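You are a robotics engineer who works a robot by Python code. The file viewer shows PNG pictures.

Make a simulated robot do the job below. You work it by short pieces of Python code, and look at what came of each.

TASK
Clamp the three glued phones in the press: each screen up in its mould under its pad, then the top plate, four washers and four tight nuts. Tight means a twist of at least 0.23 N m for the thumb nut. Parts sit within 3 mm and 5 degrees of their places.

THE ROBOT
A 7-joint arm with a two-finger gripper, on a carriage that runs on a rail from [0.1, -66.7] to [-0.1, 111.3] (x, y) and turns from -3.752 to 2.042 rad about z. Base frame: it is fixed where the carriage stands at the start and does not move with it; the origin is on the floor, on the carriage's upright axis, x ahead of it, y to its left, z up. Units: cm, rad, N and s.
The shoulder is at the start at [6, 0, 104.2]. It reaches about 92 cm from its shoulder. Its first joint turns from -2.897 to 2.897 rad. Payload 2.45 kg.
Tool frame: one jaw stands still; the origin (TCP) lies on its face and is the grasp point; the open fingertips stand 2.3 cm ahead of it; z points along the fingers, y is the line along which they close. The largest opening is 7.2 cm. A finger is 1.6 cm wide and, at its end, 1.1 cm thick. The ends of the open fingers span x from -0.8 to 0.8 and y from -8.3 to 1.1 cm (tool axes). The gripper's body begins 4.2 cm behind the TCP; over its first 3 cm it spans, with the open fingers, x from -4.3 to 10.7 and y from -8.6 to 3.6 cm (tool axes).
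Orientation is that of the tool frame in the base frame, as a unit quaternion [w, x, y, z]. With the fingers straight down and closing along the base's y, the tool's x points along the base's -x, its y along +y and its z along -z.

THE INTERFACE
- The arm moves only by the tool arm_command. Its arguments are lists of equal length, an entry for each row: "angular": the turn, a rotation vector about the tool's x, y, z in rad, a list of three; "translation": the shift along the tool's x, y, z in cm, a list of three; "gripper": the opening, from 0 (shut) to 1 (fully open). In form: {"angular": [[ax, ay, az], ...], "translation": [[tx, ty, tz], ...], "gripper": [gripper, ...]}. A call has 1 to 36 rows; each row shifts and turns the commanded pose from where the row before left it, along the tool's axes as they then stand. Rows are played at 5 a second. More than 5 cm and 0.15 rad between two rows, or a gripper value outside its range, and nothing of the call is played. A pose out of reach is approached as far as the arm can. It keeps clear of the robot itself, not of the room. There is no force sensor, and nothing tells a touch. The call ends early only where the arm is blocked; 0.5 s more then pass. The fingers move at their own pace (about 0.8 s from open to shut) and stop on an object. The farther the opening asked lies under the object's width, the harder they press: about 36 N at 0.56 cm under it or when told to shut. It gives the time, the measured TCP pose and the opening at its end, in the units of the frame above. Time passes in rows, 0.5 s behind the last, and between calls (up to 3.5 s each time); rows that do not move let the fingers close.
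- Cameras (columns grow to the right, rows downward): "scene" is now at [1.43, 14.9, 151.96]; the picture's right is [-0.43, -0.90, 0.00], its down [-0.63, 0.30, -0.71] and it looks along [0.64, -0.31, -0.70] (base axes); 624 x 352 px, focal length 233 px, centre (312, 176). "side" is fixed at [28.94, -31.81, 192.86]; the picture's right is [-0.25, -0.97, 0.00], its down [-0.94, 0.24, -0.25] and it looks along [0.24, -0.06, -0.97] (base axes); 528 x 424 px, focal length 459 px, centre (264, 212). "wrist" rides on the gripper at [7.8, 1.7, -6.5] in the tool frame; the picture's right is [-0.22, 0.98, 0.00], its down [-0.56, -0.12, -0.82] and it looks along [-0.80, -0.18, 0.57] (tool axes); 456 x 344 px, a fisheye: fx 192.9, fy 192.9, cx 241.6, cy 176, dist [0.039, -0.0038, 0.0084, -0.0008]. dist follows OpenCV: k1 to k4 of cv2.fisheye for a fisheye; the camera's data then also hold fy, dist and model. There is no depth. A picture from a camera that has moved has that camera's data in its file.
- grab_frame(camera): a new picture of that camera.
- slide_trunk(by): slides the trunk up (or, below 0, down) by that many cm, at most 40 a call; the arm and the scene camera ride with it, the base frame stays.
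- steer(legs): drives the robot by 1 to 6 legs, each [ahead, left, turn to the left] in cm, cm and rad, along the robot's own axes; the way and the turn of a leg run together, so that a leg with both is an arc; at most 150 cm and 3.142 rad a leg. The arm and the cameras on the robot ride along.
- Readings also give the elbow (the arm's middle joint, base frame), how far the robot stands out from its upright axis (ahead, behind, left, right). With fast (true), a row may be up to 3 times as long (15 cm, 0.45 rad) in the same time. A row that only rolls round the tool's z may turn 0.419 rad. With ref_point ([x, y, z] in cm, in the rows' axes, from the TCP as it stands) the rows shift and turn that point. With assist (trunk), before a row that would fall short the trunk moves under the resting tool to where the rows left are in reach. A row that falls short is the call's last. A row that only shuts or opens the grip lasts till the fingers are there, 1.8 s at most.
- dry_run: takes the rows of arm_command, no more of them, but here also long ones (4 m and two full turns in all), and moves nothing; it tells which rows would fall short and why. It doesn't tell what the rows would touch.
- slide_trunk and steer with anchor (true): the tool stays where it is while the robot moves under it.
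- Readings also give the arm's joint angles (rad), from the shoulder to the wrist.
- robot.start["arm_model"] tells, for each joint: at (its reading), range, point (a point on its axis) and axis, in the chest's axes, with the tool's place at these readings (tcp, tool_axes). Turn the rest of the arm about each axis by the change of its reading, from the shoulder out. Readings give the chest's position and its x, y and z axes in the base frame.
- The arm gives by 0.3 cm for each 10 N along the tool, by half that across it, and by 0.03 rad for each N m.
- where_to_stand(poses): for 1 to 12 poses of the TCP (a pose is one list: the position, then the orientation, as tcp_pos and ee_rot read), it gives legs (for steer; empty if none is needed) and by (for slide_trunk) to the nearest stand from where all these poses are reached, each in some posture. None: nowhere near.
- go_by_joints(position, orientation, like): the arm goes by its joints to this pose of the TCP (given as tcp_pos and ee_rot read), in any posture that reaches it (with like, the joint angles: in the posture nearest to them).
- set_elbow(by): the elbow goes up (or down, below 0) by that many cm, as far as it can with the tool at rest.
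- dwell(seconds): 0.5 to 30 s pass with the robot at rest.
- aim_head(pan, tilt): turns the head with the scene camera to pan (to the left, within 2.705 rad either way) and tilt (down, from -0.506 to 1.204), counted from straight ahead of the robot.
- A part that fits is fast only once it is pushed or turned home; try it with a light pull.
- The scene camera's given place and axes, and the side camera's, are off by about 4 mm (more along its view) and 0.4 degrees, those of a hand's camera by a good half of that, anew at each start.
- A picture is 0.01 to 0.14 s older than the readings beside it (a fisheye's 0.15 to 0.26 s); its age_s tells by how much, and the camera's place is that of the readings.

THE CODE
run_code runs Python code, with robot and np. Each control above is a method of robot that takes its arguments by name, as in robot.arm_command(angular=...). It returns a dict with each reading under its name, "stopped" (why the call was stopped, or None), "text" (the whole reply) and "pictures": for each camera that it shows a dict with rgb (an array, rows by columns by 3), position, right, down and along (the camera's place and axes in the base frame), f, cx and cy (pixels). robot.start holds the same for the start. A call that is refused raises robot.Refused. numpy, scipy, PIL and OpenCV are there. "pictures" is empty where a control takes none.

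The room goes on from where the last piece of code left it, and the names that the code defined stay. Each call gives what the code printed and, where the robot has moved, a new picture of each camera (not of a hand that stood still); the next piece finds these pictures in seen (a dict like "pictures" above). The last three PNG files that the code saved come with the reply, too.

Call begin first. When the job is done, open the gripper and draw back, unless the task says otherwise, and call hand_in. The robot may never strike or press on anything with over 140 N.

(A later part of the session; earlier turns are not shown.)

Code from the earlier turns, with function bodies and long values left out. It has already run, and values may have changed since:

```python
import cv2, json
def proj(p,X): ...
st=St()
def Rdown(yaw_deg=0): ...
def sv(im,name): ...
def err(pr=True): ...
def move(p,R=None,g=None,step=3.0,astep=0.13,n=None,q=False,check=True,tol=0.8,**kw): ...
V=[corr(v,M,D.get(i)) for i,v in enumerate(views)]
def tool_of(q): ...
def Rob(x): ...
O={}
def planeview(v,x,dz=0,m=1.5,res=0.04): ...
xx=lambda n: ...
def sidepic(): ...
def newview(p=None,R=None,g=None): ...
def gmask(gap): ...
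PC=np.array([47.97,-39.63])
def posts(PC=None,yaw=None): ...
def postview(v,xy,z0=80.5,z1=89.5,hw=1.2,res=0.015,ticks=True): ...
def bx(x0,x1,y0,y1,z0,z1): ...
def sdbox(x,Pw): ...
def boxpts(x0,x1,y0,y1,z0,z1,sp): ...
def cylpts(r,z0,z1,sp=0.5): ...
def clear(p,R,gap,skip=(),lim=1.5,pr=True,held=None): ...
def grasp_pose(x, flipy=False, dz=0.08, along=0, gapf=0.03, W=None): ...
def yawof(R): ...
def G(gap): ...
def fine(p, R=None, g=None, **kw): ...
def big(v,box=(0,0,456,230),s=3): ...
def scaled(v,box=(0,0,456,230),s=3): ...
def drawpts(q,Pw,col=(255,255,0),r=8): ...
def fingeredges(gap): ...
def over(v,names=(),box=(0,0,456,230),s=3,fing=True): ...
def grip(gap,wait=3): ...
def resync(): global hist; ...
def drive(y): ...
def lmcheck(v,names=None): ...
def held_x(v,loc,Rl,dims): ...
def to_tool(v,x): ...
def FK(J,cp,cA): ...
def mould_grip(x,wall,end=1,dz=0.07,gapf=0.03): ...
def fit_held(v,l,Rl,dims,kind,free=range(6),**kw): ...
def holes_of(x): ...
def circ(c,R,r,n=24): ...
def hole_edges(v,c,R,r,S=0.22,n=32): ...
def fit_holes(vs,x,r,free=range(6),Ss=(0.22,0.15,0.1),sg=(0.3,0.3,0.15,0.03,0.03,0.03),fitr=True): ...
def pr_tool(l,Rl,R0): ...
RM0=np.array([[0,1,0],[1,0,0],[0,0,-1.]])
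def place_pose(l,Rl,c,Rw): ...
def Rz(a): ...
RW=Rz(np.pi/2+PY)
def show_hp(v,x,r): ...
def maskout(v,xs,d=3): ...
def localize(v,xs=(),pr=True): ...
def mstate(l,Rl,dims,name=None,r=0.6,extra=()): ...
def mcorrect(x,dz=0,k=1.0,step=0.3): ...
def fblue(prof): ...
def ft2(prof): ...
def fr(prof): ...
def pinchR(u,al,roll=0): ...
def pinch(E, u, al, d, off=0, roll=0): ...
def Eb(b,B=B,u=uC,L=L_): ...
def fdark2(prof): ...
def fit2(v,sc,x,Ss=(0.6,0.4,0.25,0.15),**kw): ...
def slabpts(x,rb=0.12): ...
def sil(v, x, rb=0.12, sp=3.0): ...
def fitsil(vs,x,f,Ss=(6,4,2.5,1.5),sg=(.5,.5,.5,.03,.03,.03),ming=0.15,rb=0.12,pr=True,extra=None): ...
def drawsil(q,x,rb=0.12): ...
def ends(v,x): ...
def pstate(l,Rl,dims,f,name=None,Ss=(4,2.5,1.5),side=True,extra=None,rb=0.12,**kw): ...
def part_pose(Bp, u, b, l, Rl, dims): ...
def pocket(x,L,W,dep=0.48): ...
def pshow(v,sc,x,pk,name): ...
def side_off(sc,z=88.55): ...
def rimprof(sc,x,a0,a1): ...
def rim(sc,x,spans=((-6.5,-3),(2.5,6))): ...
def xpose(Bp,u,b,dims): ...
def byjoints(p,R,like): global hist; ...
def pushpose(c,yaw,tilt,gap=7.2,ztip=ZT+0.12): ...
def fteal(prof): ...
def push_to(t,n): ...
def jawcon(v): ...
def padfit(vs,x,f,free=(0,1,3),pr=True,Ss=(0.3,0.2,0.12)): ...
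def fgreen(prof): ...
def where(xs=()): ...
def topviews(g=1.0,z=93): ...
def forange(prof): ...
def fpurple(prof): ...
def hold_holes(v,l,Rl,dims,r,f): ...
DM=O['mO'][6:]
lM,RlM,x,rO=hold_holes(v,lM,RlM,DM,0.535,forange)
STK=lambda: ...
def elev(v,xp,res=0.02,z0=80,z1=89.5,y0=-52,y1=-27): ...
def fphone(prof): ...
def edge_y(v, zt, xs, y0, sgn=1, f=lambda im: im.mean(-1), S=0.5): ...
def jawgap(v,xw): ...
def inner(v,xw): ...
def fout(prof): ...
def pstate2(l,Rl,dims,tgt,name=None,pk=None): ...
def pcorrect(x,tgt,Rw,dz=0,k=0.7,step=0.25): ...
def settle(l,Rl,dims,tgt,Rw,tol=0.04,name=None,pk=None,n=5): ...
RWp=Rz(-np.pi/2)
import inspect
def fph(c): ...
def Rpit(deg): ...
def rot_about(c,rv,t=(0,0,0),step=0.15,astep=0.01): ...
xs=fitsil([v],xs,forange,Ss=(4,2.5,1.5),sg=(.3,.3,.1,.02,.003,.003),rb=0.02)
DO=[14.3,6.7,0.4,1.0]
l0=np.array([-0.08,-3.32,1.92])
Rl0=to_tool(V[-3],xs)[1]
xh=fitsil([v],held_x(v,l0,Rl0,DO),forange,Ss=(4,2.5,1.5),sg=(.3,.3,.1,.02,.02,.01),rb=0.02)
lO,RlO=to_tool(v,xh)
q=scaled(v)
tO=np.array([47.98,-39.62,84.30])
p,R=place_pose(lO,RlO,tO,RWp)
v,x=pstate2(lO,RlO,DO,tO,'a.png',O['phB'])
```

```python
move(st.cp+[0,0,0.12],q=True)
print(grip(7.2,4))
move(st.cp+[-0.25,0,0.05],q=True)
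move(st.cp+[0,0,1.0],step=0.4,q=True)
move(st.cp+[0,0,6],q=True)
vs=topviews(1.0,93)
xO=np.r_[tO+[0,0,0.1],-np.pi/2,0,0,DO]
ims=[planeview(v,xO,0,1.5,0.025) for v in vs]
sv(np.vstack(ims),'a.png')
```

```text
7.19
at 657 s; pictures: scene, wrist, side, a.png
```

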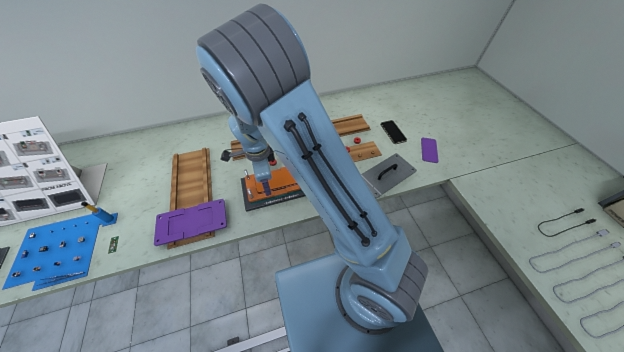

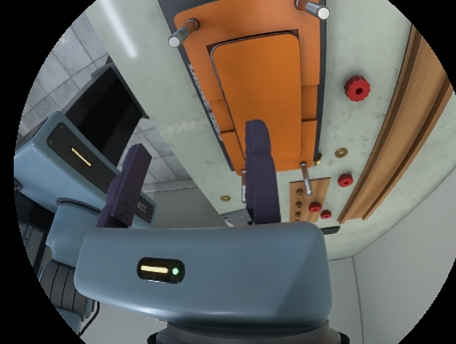

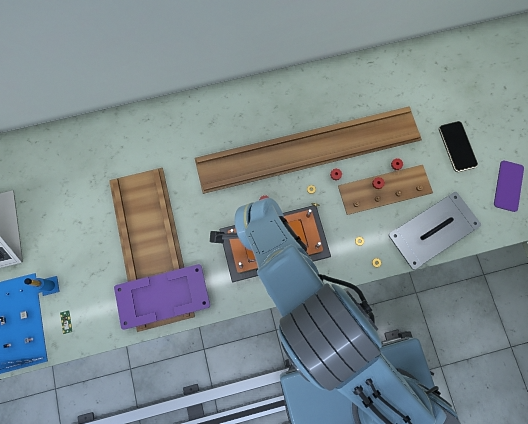

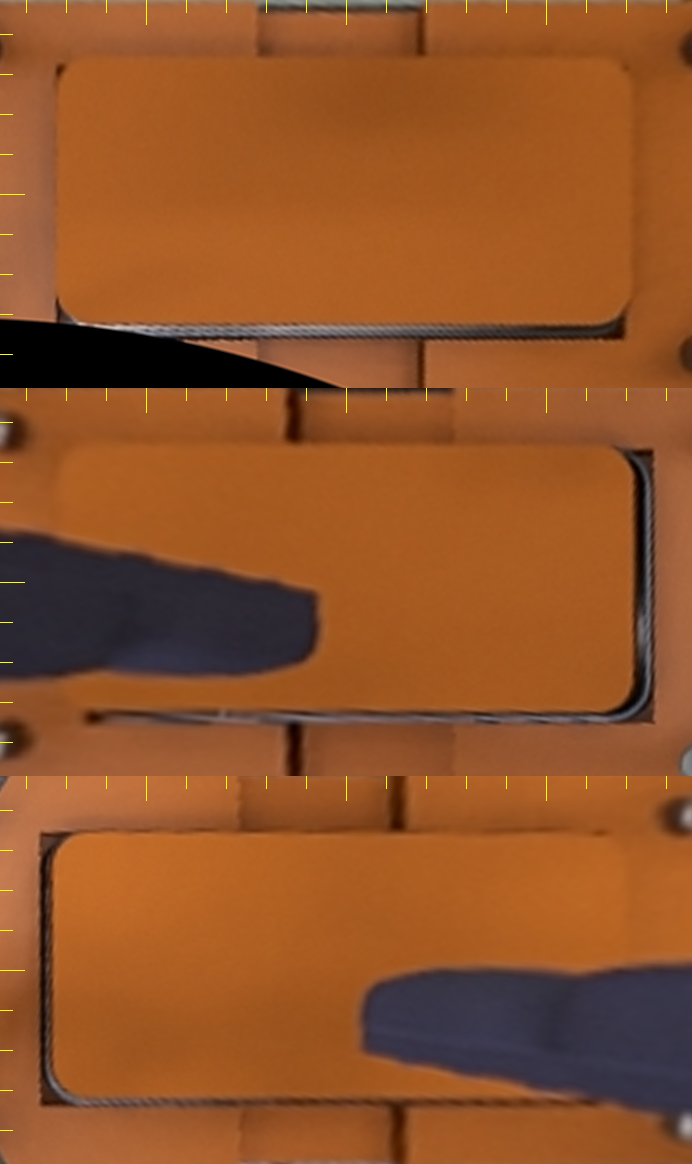

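```python
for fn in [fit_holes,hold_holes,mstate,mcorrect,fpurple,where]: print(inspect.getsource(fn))
O['padO']=xO.copy(); O['padO'][:2]=48.08,-39.58
print(O['mP'],O['mO'],RM0,RW)
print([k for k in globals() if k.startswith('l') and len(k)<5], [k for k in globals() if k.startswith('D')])
move([46,-42,100],Rdown(0),q=True)
drive(-22)
```

```text
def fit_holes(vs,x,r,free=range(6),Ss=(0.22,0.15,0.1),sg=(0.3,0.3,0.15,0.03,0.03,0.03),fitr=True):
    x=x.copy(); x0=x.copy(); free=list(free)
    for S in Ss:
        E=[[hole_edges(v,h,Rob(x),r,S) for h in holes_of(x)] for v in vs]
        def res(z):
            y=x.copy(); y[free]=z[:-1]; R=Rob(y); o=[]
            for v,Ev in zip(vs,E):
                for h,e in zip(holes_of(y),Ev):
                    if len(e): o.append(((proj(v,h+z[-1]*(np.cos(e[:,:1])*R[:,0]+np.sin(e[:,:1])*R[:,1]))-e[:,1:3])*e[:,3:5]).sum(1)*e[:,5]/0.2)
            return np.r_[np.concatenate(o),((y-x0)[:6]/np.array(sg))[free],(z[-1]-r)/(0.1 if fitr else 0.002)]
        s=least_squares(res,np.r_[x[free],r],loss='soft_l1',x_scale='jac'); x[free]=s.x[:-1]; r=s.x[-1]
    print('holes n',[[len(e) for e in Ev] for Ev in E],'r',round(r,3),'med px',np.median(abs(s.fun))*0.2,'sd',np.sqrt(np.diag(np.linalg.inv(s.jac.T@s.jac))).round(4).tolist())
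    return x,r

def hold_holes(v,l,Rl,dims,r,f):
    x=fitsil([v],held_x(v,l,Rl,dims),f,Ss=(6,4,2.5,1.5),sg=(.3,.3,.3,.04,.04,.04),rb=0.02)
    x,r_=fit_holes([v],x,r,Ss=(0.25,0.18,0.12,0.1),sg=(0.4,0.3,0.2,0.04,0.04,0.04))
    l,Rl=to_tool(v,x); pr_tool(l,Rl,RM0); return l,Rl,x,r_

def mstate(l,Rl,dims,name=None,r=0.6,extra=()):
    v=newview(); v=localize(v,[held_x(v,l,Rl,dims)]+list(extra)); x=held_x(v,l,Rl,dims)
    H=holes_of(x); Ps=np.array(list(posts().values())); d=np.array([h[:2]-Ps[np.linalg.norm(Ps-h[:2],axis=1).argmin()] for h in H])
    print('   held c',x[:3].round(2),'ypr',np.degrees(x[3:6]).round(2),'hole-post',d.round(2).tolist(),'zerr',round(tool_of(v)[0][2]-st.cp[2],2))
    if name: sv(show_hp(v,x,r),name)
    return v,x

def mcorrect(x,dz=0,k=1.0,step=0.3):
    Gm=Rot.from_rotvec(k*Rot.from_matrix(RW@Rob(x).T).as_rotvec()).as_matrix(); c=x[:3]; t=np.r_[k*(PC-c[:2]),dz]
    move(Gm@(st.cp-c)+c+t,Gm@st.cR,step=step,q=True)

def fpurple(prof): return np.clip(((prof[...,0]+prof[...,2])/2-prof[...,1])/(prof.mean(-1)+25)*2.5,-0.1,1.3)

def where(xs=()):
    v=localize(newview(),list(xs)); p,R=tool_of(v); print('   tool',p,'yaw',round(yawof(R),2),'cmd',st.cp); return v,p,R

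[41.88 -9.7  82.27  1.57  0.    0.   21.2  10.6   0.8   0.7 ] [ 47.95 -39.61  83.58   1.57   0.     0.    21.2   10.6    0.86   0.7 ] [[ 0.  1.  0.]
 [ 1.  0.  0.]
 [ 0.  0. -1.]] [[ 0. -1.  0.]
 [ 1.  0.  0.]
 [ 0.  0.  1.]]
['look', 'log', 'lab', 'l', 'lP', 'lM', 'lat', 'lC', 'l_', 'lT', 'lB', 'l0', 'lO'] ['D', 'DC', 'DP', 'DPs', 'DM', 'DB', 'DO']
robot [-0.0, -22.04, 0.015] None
at 664 s; pictures: scene, wrist, side
```

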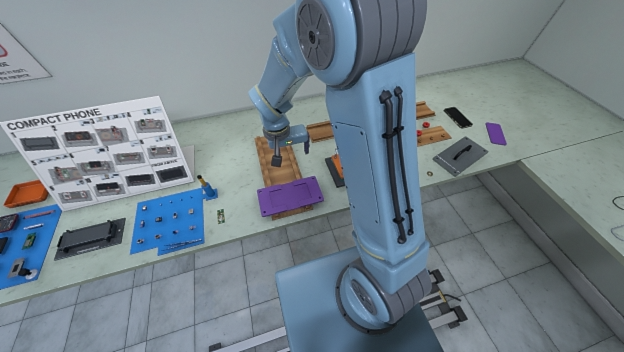

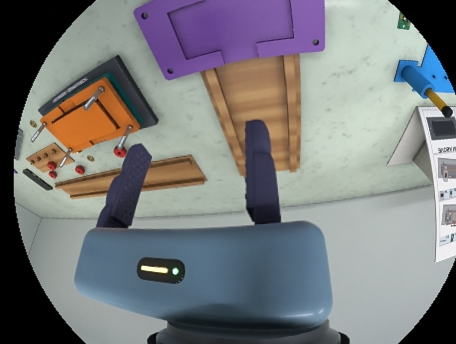

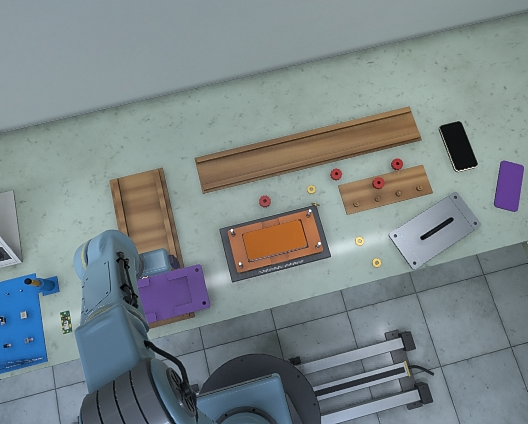

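```python
print(DM,lM)
x=O['mP'].copy()
p,R=mould_grip(x,3.8,1,0.1,0.25); print(p,yawof(R)); clear(p,R,5.2,skip=['mP'])
vs=[newview([44,-6,93],Rdown(0),G(5.2)),newview([43,-10,93],Rdown(-50)),newview(p+[0,0,4],R)]
xs=fitsil(vs,x,fpurple,Ss=(6,4,2.5,1.5),sg=(.5,.5,.2,.03,.005,.005),rb=0.02)
xh,r_=fit_holes(vs,xs,0.44,free=(0,1,2,3)); print(xh)
q=scaled(vs[-1]); q['rgb']=drawsil(q,xs); sv(q['rgb'],'a.png')
```

```text
[21.2  10.6   0.86  0.7 ] [  0.09 -10.54   1.89]
[41.89  1.15 84.17] -0.007801875822099074
clear: [(0.42, 'mov', 'mr1'), (1.42, 'mov', 'mrack')]
sil c [ 42.   -10.38  82.33] ypr [89.92 -0.84  0.45] n [141, 109, 153] med 0.36
holes n [[9, 21, 32, 32], [0, 26, 31, 32], [32, 26, 32, 14]] r 0.411 med px 0.26757177140901467 sd [0.0039, 0.0043, 0.0075, 0.0004, 0.0026]
[ 41.95 -10.32  82.38   1.57  -0.01   0.01  21.2   10.6    0.8    0.7 ]
at 670 s; pictures: scene, wrist, side, a.png
```

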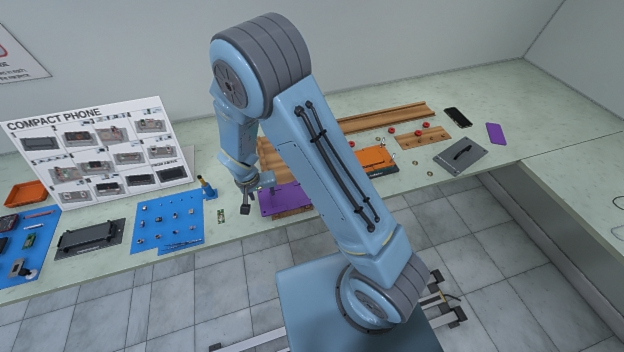

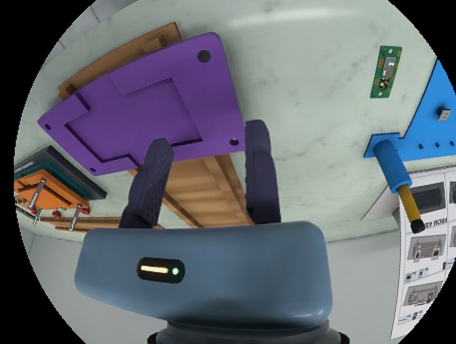

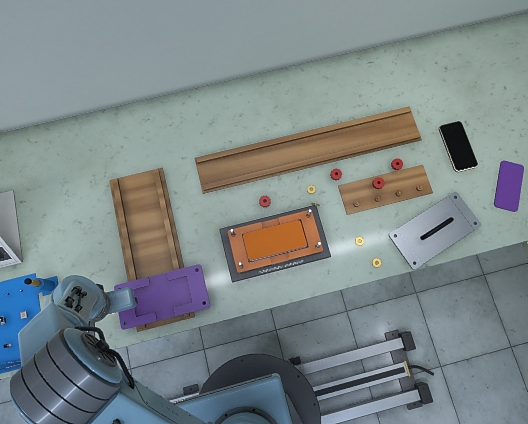

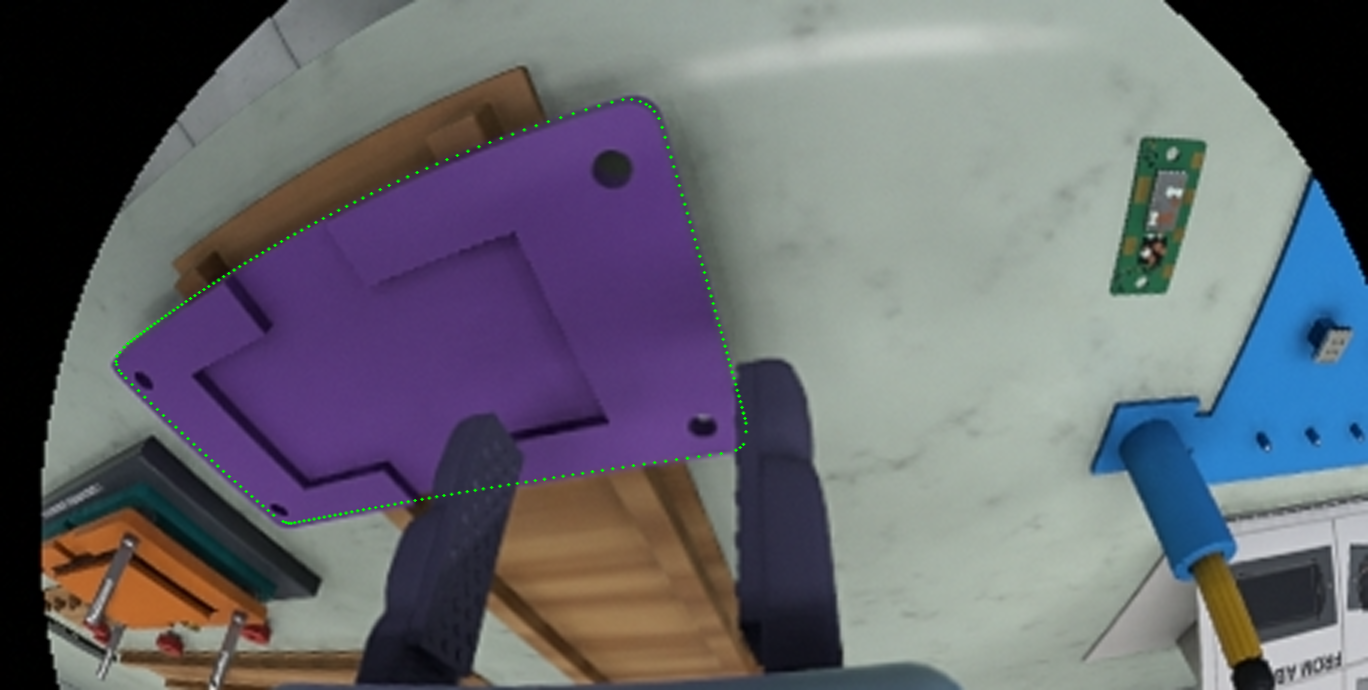

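```python
x=xh.copy(); x[2]=82.35; x[4:6]=0; x[8]=0.86; O['mP']=x.copy()
p,R=mould_grip(x,3.8,1,0.1,0.2)
v=newview(p+[0,0,1.0],R); err()
l,Rl=to_tool(v,x)
l,Rl,xx,r_=hold_holes(v,l,Rl,DM,0.43,fpurple)
```

```text
err [-0.01 -0.21  0.01] ang [0.002, 0.002, -0.0007]
sil c [ 41.97 -10.37  82.41] ypr [90.18 -0.22  0.21] n [150] med 0.21
holes n [[32, 14, 32, 32]] r 0.433 med px 0.06742612975697465 sd [0.0067, 0.0061, 0.0083, 0.0005, 0.0007, 0.0013, 0.0022]
in tool [ -0.08 -10.64   2.79] [ 0.1  -0.03  0.08]
at 671 s; pictures: scene, wrist, side
```

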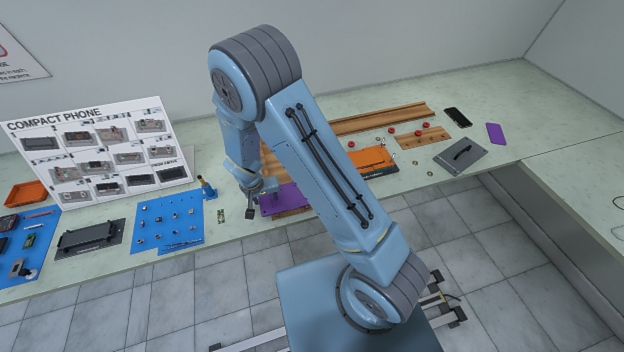

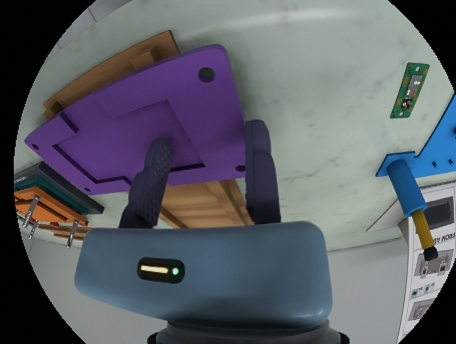

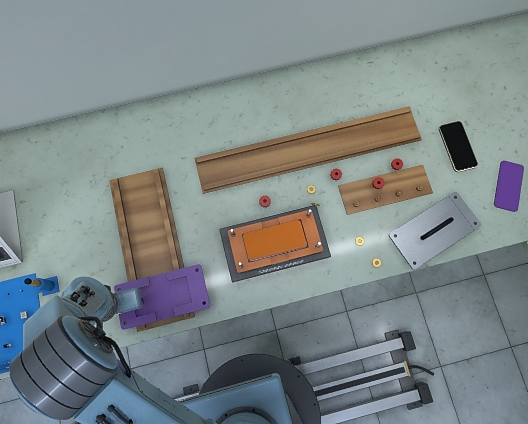

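```python
move(st.cp+[0.05,0.15,-0.3],step=0.3,q=True)
move(st.cp+[0,0,-0.58],step=0.3,q=True)
v=newview(); err(); l,Rl=to_tool(v,xx); l,Rl,xx,r_=hold_holes(v,l,Rl,DM,0.43,fpurple)
dy=l[1]+10.58; dz=l[2]-1.89; print(dy,dz)
move(st.cp+[0,np.clip(dy,-0.3,0),-np.clip(dz,-0.1,0.1)],q=True)
print(grip(4.1,2),grip(3.0,4))
v=newview(); err(); l,Rl=to_tool(v,xx); l,Rl,xx,r_=hold_holes(v,l,Rl,DM,0.43,fpurple)
```

```text
err [-0.07 -0.18 -0.16] ang [-0.0, 0.002, -0.0007]
sil c [ 41.87 -10.24  82.57] ypr [90.2  -0.26  2.26] n [146] med 0.31
holes n [[32, 15, 25, 32]] r 0.426 med px 0.11942785763687598 sd [0.0103, 0.0095, 0.0109, 0.0008, 0.0009, 0.0018, 0.0022]
in tool [  0.11 -10.64   1.75] [0.02 1.59 0.  ]
-0.057516063778976445 -0.14112195004376016
4.07 3.78
   err [-0.02 -0.2  -0.11] ang [0.002, 0.002, -0.0007]
sil c [ 41.91 -10.11  82.59] ypr [90.35 -0.34  2.49] n [144] med 0.38
holes n [[32, 6, 26, 32]] r 0.424 med px 0.09632700072383216 sd [0.0108, 0.0086, 0.0127, 0.0007, 0.001, 0.0018, 0.0023]
in tool [  0.11 -10.45   1.87] [0.19 1.87 0.01]
at 676 s; pictures: scene, wrist, side
```

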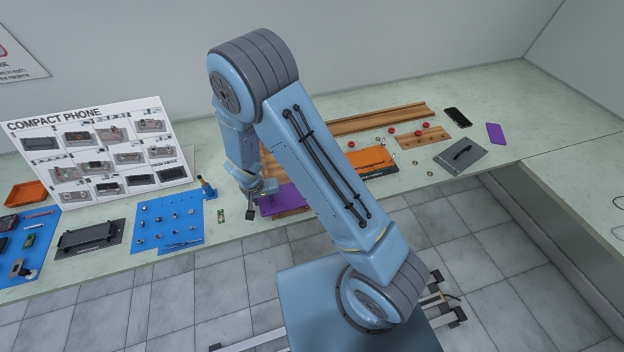

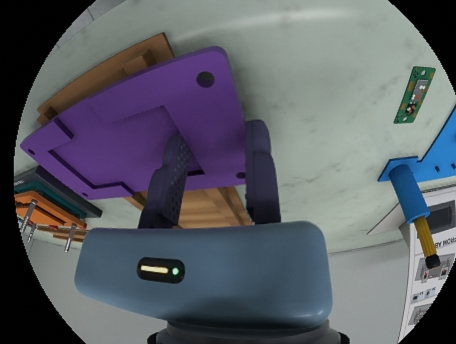

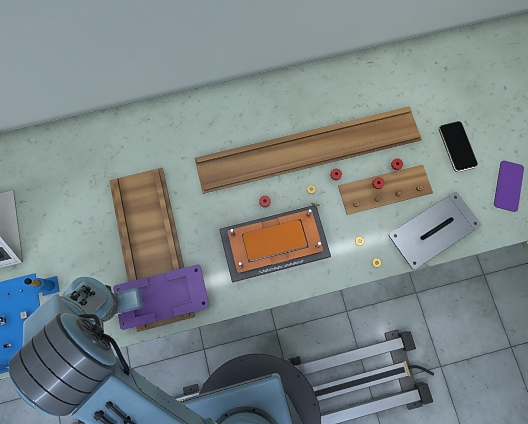

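```python
def drawholes(q,x,r,col=(255,255,0)):
    im=q['rgb'].copy(); R=Rob(x); a=np.linspace(0,2*np.pi,24,endpoint=False)
    for h in holes_of(x):
        for u in proj(q,h+r*(np.cos(a)[:,None]*R[:,0]+np.sin(a)[:,None]*R[:,1])): cv2.circle(im,(int(round(u[0])),int(round(u[1]))),1,col,-1)
    return im
q=scaled(v,(0,20,300,220),4); q['rgb']=drawsil(q,xx); q['rgb']=drawholes(q,xx,0.43); sv(q['rgb'],'a.png')
x2=held_x(v,np.array([0,-10.55,1.9]),RM0,DM)
q=scaled(v,(0,20,300,220),4); q['rgb']=drawsil(q,x2); q['rgb']=drawholes(q,x2,0.43); sv(q['rgb'],'b.png')
```

```text
at 676 s; pictures: a.png, b.png
```

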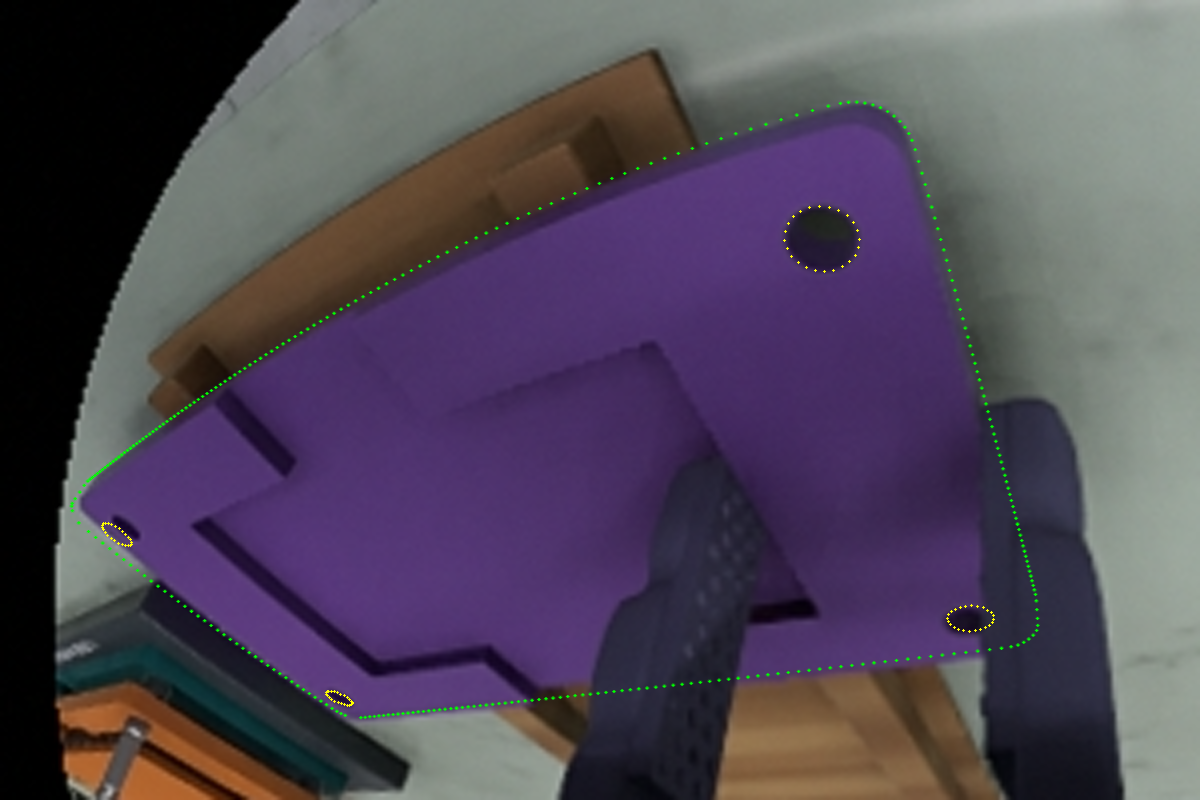

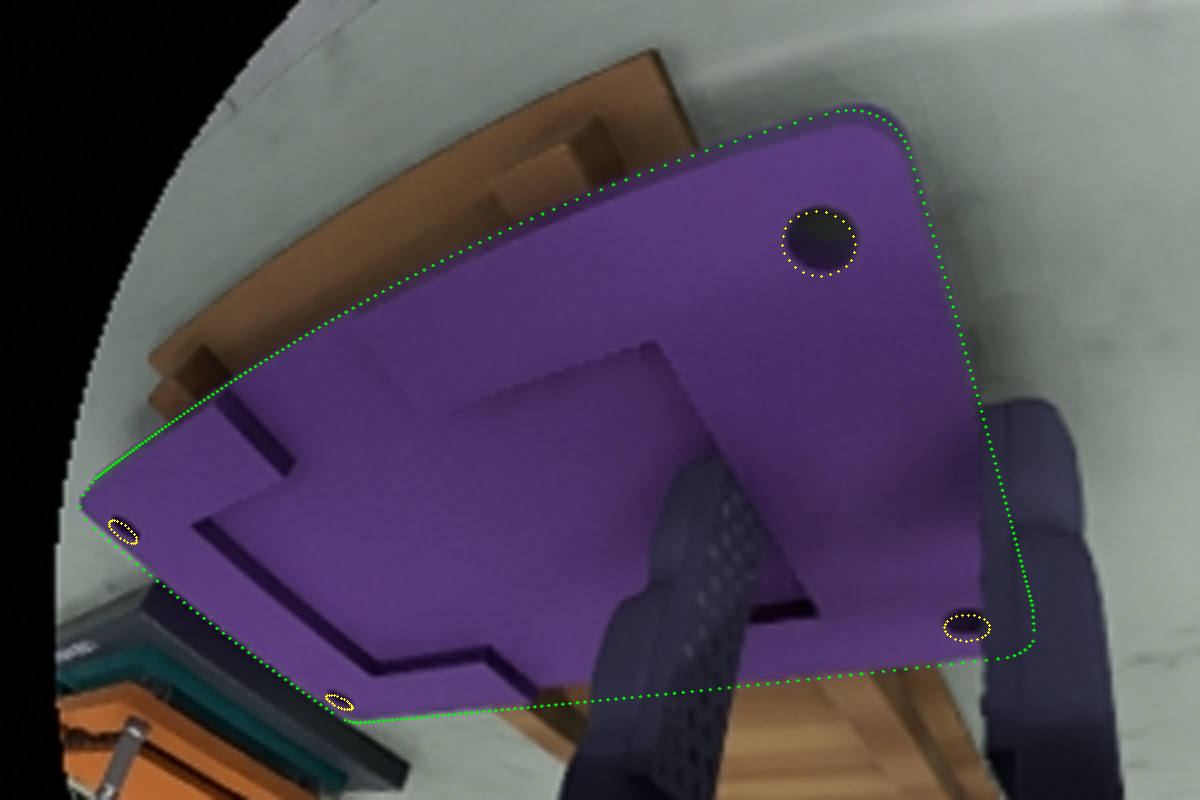

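```python
def holefit(v,l,Rl,dims,r,R0=None):
    x,r_=fit_holes([v],held_x(v,l,Rl,dims),r,Ss=(0.25,0.18,0.12,0.1),sg=(0.2,0.2,0.2,0.02,0.02,0.02))
    l,Rl=to_tool(v,x); pr_tool(l,Rl,RM0 if R0 is None else R0); return l,Rl,x
l,Rl,xx=holefit(v,np.array([0,-10.55,1.95]),RM0,DM,0.43)
move(st.cp+[0,0,1.5],step=0.3,q=True)
v=newview(); l,Rl,xx=holefit(v,l,Rl,DM,0.43); print(v['gap'])
move(st.cp+[0,0,7.5],step=1,q=True)
v=newview(); l,Rl,xx=holefit(v,l,Rl,DM,0.43); print(v['gap'])
q=scaled(v,(0,20,300,220),4); q['rgb']=drawsil(q,xx); q['rgb']=drawholes(q,xx,0.43); sv(q['rgb'],'a.png')
```

```text
holes n [[32, 11, 32, 32]] r 0.432 med px 0.058676785843854676 sd [0.0068, 0.0061, 0.0082, 0.0005, 0.0007, 0.0012, 0.0021]
in tool [ -0.   -10.54   2.04] [ 0.04 -0.03  0.04]
holes n [[32, 11, 32, 32]] r 0.433 med px 0.0550314095708315 sd [0.0068, 0.0061, 0.0082, 0.0005, 0.0007, 0.0012, 0.002]
in tool [ -0.   -10.54   2.04] [ 0.08 -0.03  0.06]
3.78
holes n [[32, 11, 32, 32]] r 0.432 med px 0.05415625965195408 sd [0.0068, 0.0062, 0.0083, 0.0005, 0.0007, 0.0012, 0.002]
in tool [ -0.   -10.54   2.04] [0.06 0.   0.06]
3.78
at 680 s; pictures: scene, wrist, side, a.png
```

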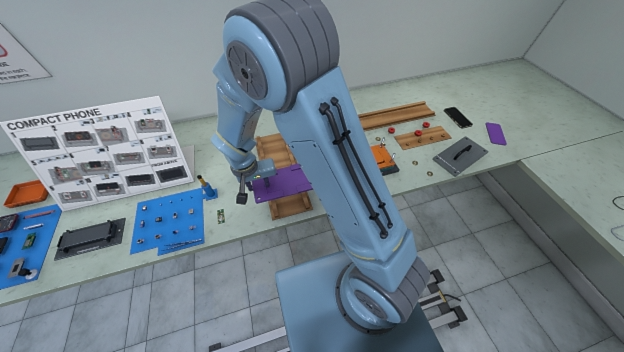

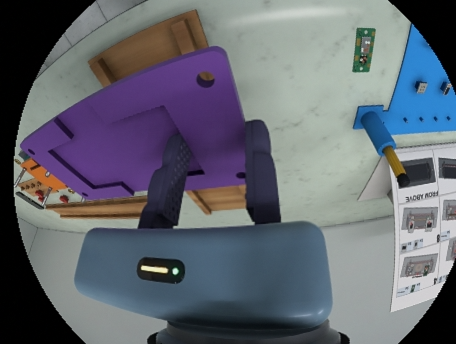

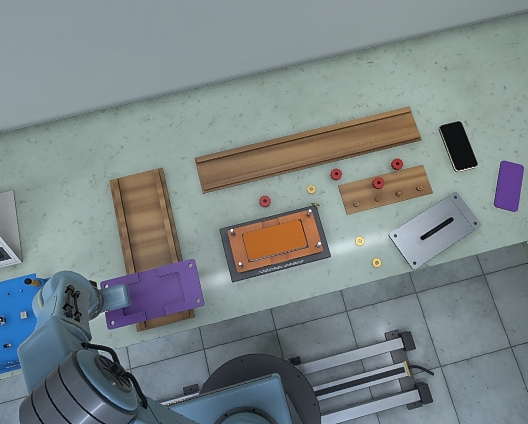

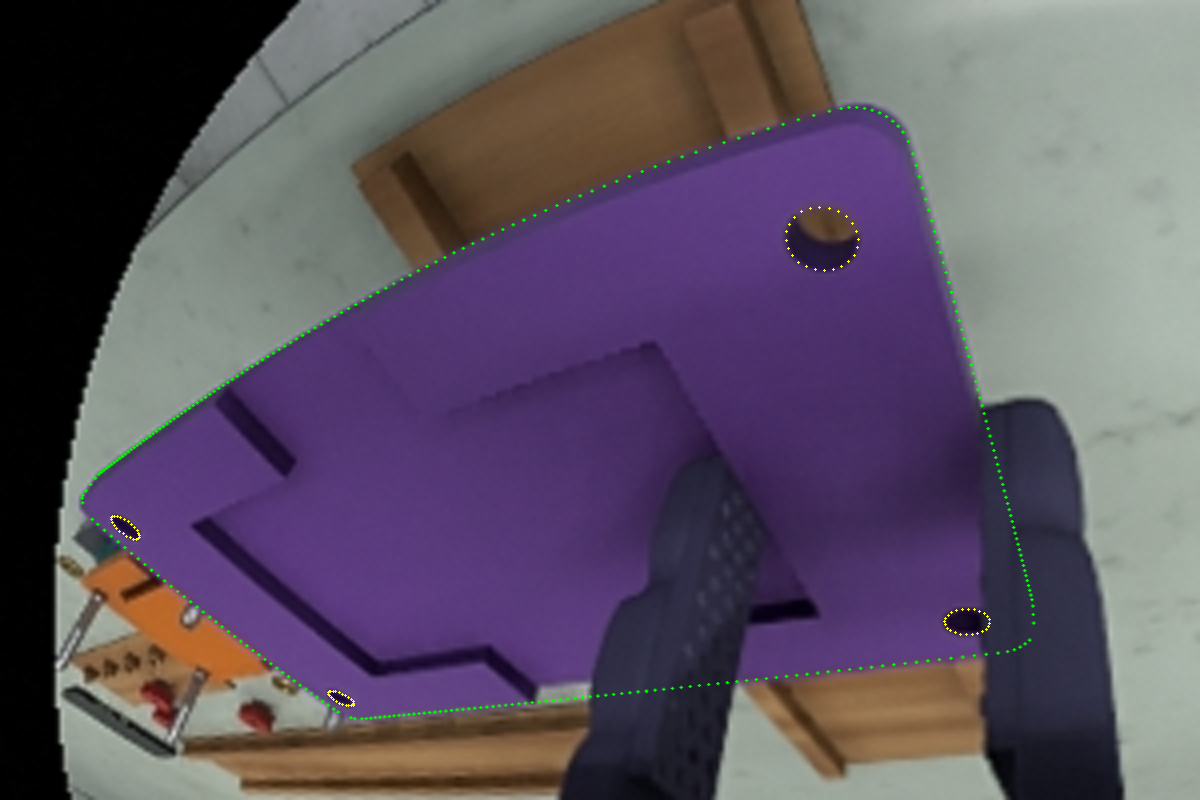

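```python
move(st.cp+[0,0,-8.3],step=1.5,q=True); move(st.cp+[0,0,-0.7],step=0.25,q=True); err()
print(grip(4.4,3))
move(st.cp+[0,0.12,0],q=True); move(st.cp+[0,0,-0.17],q=True)
v=newview(); err(); l,Rl,xx=holefit(v,l+[0,-0.1,-0.15],Rl,DM,0.43)
print(grip(3.0,4))
v=newview(); l,Rl,xx=holefit(v,np.array([l[0],-10.54,l[2]]),Rl,DM,0.43)
```

```text
err [ 0.03 -0.06 -0.03] ang [0.002, 0.004, -0.0007]
4.39
   err [ 0.16 -0.25 -0.13] ang [-0.0, 0.004, -0.0007]
holes n [[32, 15, 32, 32]] r 0.435 med px 0.05705425073421666 sd [0.007, 0.0063, 0.0081, 0.0005, 0.0007, 0.0012, 0.0019]
in tool [  0.01 -10.67   1.94] [ 0.05 -0.13  0.06]
3.81
holes n [[32, 11, 32, 32]] r 0.431 med px 0.0770556098550477 sd [0.008, 0.0063, 0.0088, 0.0005, 0.0007, 0.0013, 0.002]
in tool [  0.03 -10.53   1.93] [-0.07 -0.07  0.03]
at 687 s; pictures: scene, wrist, side
```

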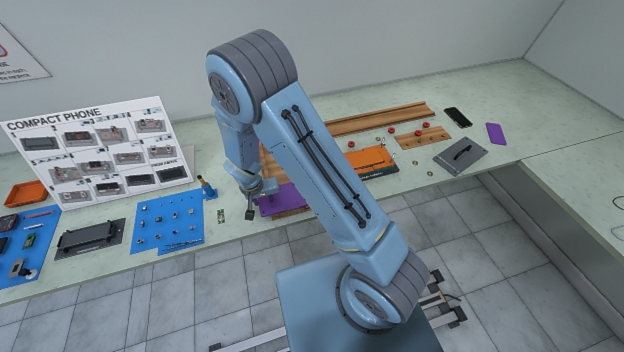

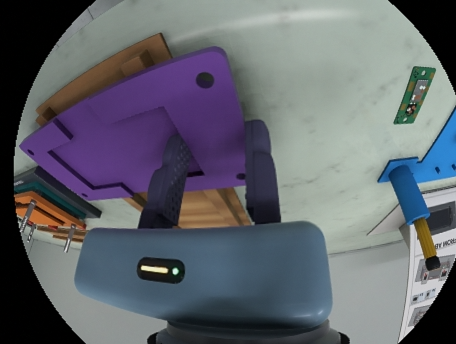

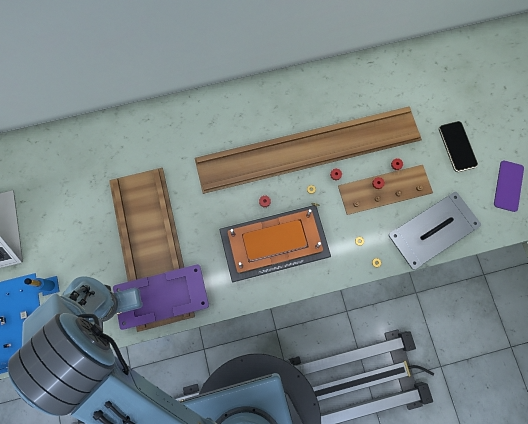

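```python
move(st.cp+[0,0,1.5],step=0.4,q=True); move(st.cp+[0,0,8.5],step=1.5,q=True)
v=newview(); lM,RlM,xx=holefit(v,l,Rl,DM,0.43)
TOPZ=83.7
p,R=place_pose(lM,RlM,np.r_[PC,92],RW); move(p,R,step=2,q=True)
p,R=place_pose(lM,RlM,np.r_[PC,90.2],RW); move(p,R,step=0.6,q=True)
v,x=mstate(lM,RlM,DM,'a.png',0.43,[STK()])
mcorrect(x,0,0.8); v,x=mstate(lM,RlM,DM,'b.png',0.43,[STK()])
```

```text
holes n [[32, 11, 32, 32]] r 0.43 med px 0.06572122815127557 sd [0.0077, 0.0063, 0.0085, 0.0005, 0.0007, 0.0013, 0.002]
in tool [  0.02 -10.54   1.93] [-0.07 -0.04  0.05]
   loc shift [-0.03 -0.02  0.07] [ 0.04 -0.02 -0.03]
   held c [ 47.91 -39.77  90.13] ypr [89.89  0.05 -0.27] hole-post [[-0.04, -0.13], [-0.04, -0.15], [-0.07, -0.13], [-0.07, -0.15]] zerr -0.08
   loc shift [-0.07 -0.01  0.01] [ 0.07 -0.03 -0.03]
   held c [ 47.92 -39.69  90.14] ypr [89.89 -0.26  0.15] hole-post [[-0.03, -0.05], [-0.03, -0.07], [-0.07, -0.05], [-0.07, -0.07]] zerr -0.02
at 697 s; pictures: scene, wrist, side, a.png, b.png
```

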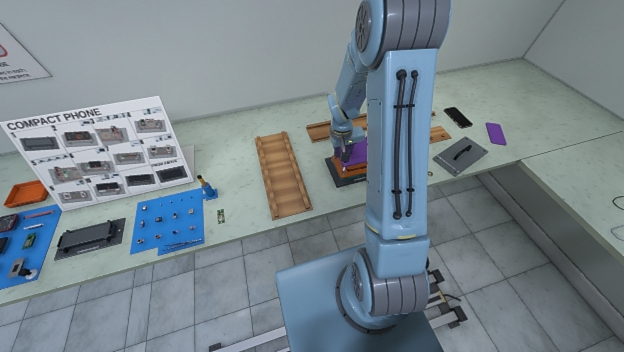

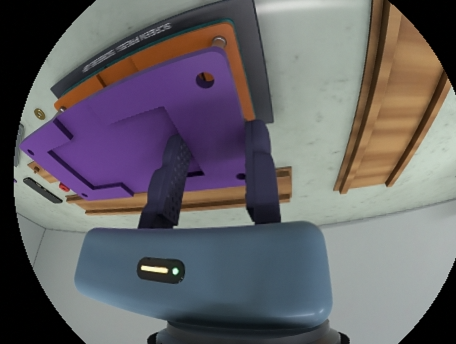

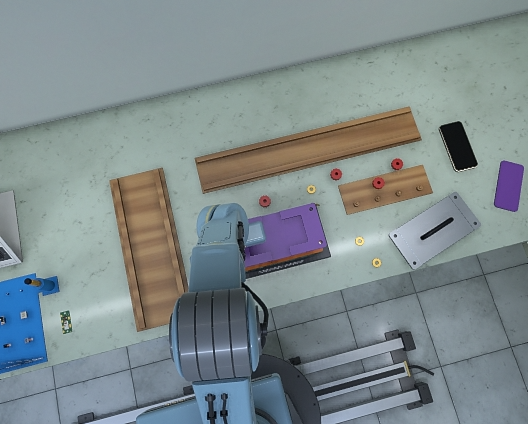

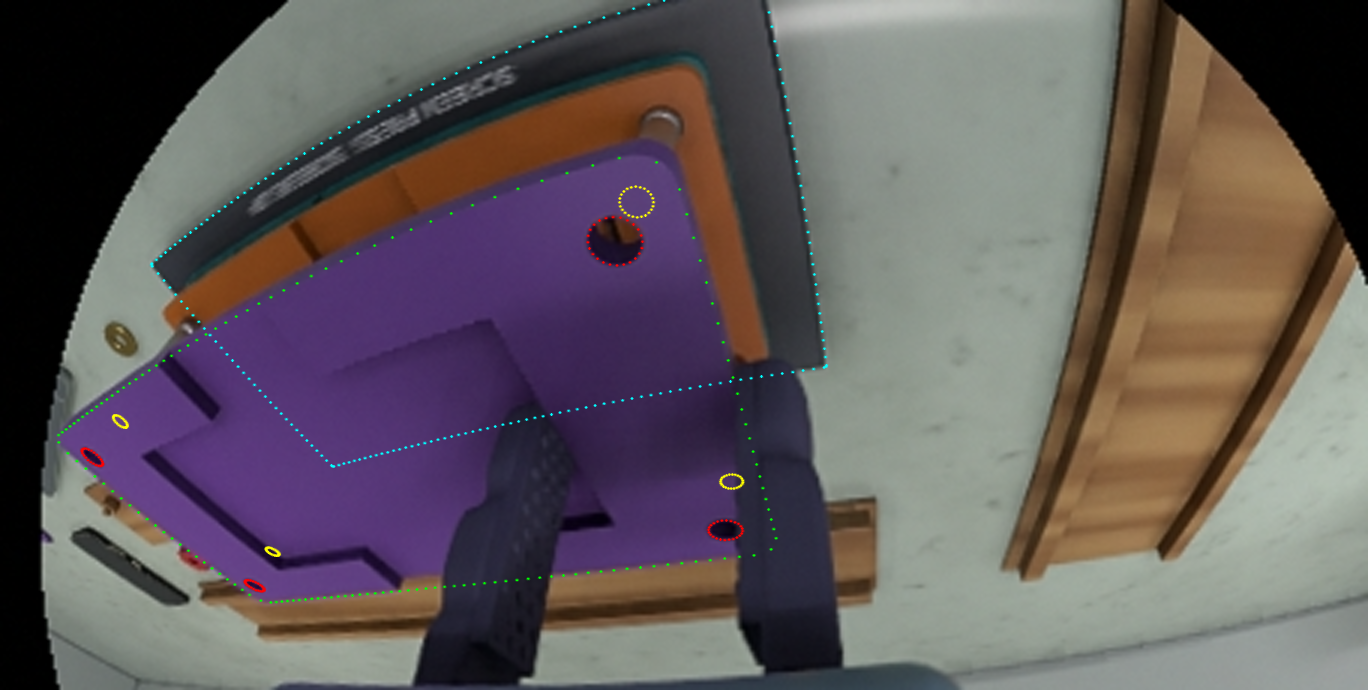

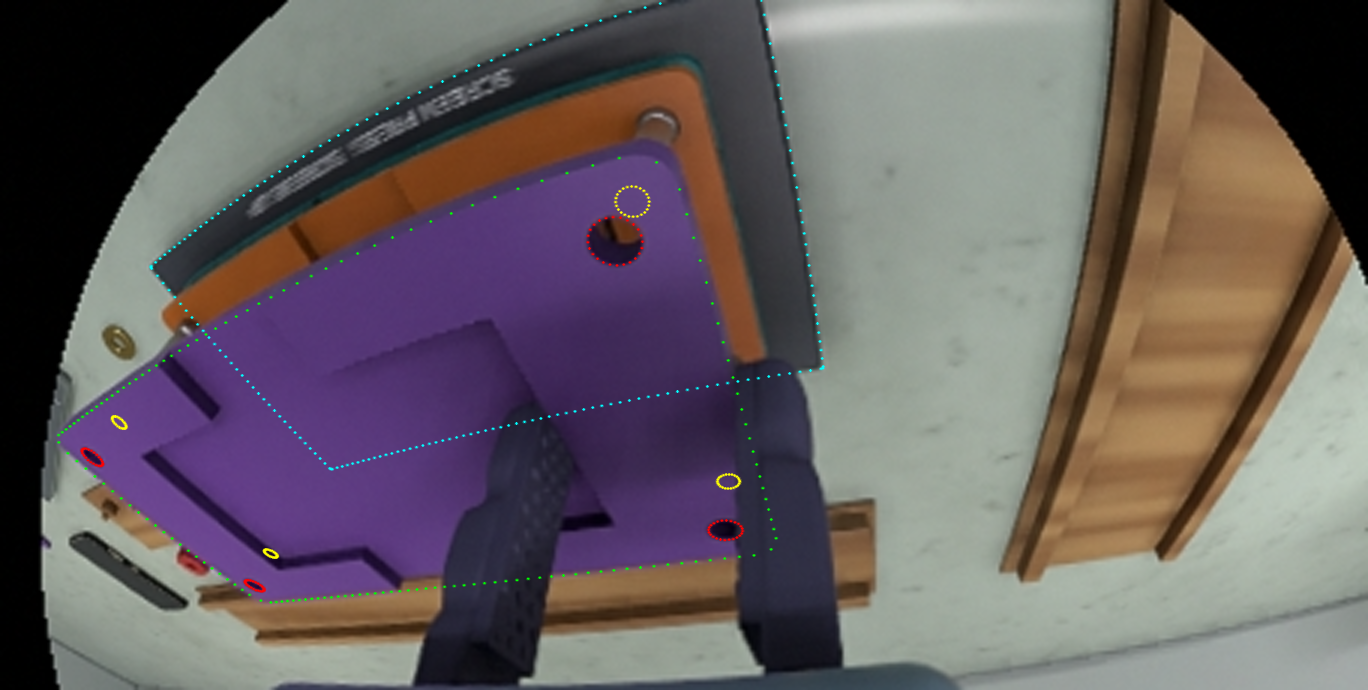

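```python
mcorrect(x,-0.5,0.8); v,x=mstate(lM,RlM,DM,None,0.43,[STK()])
for k in range(4):
    H=holes_of(x); Ps=np.array(list(posts().values())); d=np.array([h[:2]-Ps[np.linalg.norm(Ps-h[:2],axis=1).argmin()] for h in H])
    if np.linalg.norm(d,axis=1).max()<0.06: break
    mcorrect(x,0,0.6); v,x=mstate(lM,RlM,DM,None,0.43,[STK()])
sv(show_hp(v,x,0.43),'a.png')
```

```text
loc shift [-0.1  -0.01  0.05] [ 0.06 -0.02 -0.04]
   held c [ 47.97 -39.6   89.69] ypr [89.88  0.17 -0.16] hole-post [[0.02, 0.04], [0.02, 0.02], [-0.02, 0.04], [-0.02, 0.02]] zerr -0.01
at 698 s; pictures: scene, wrist, side, a.png
```

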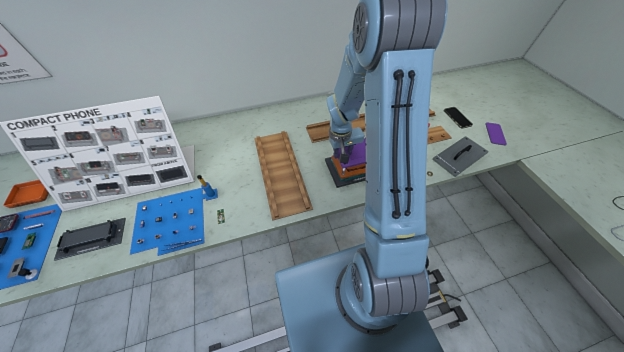

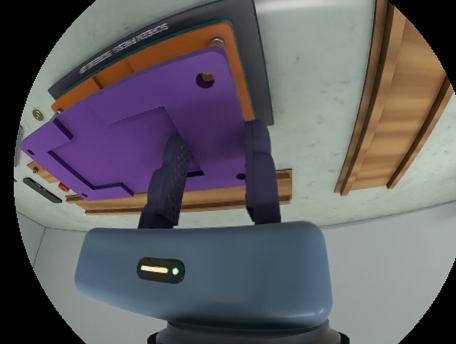

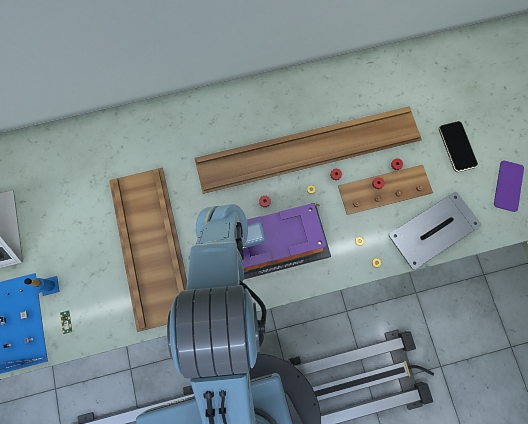

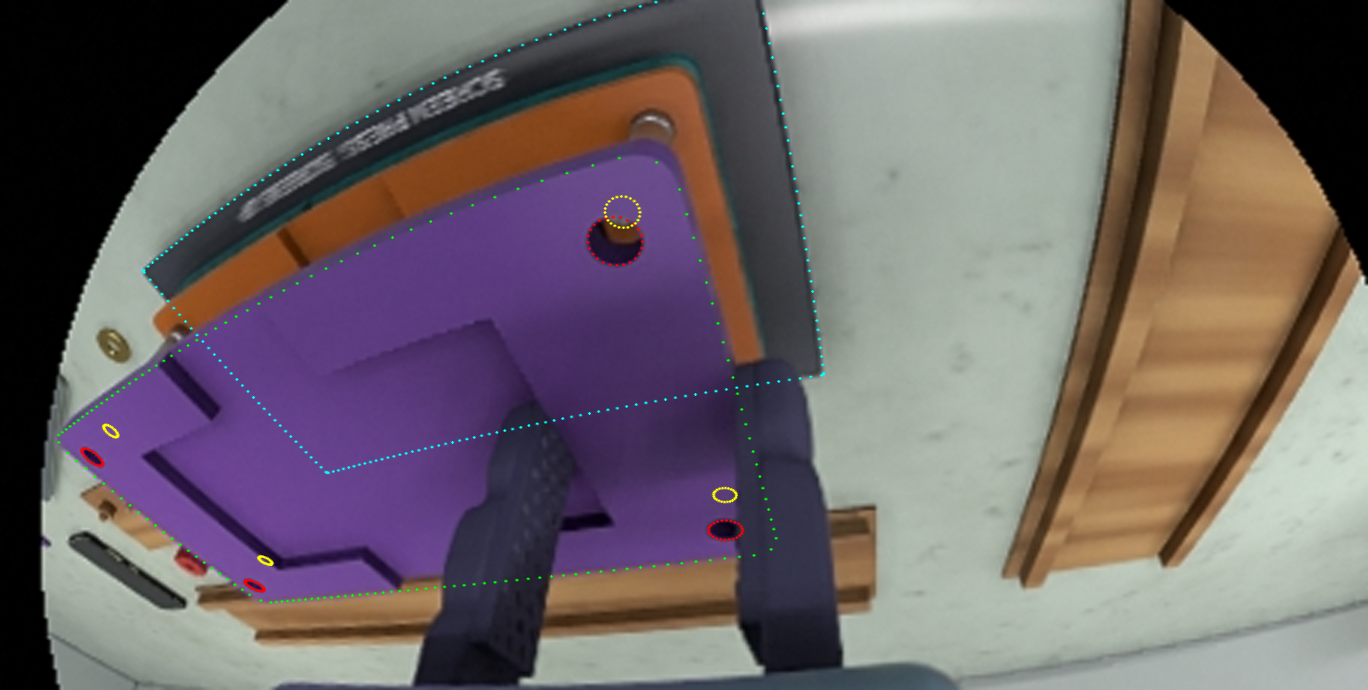

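```python
def descend(l,Rl,dims,n,dz,r=0.43,lim=0.17,k=0.3):
    global x,v
    for i in range(n):
        mcorrect(x,-dz,k); v,x=mstate(l,Rl,dims,None,r,[STK()])
        if tool_of(v)[0][2]-st.cp[2]>lim or np.abs(np.degrees(x[4:6])).max()>0.7: print('contact?'); break
    sv(show_hp(v,x,r),'a.png')
descend(lM,RlM,DM,4,0.2)
```

```text
loc shift [-0.04  0.01  0.07] [ 0.05 -0.02 -0.06]
   held c [ 47.98 -39.59  89.48] ypr [89.9   0.1  -0.08] hole-post [[0.03, 0.05], [0.03, 0.03], [-0.0, 0.05], [-0.0, 0.03]] zerr -0.02
   loc shift [-0.06 -0.02  0.07] [ 0.05 -0.02 -0.05]
   held c [ 48.   -39.58  89.31] ypr [89.89  0.11 -0.05] hole-post [[0.05, 0.06], [0.05, 0.05], [0.01, 0.06], [0.01, 0.05]] zerr 0.01
   loc shift [-0.1  -0.04  0.09] [ 0.02 -0.01  0.01]
   held c [ 47.97 -39.58  89.1 ] ypr [90.05 -0.15  0.01] hole-post [[-0.01, 0.04], [-0.01, 0.05], [0.0, 0.04], [0.0, 0.05]] zerr 0.04
   loc shift [-0.06 -0.08  0.08] [ 0.04 -0.02 -0.11]
   held c [ 47.96 -39.57  88.9 ] ypr [90.11  0.22  0.19] hole-post [[-0.03, 0.05], [-0.03, 0.07], [0.01, 0.05], [0.01, 0.07]] zerr -0.02
at 702 s; pictures: scene, wrist, side, a.png
```

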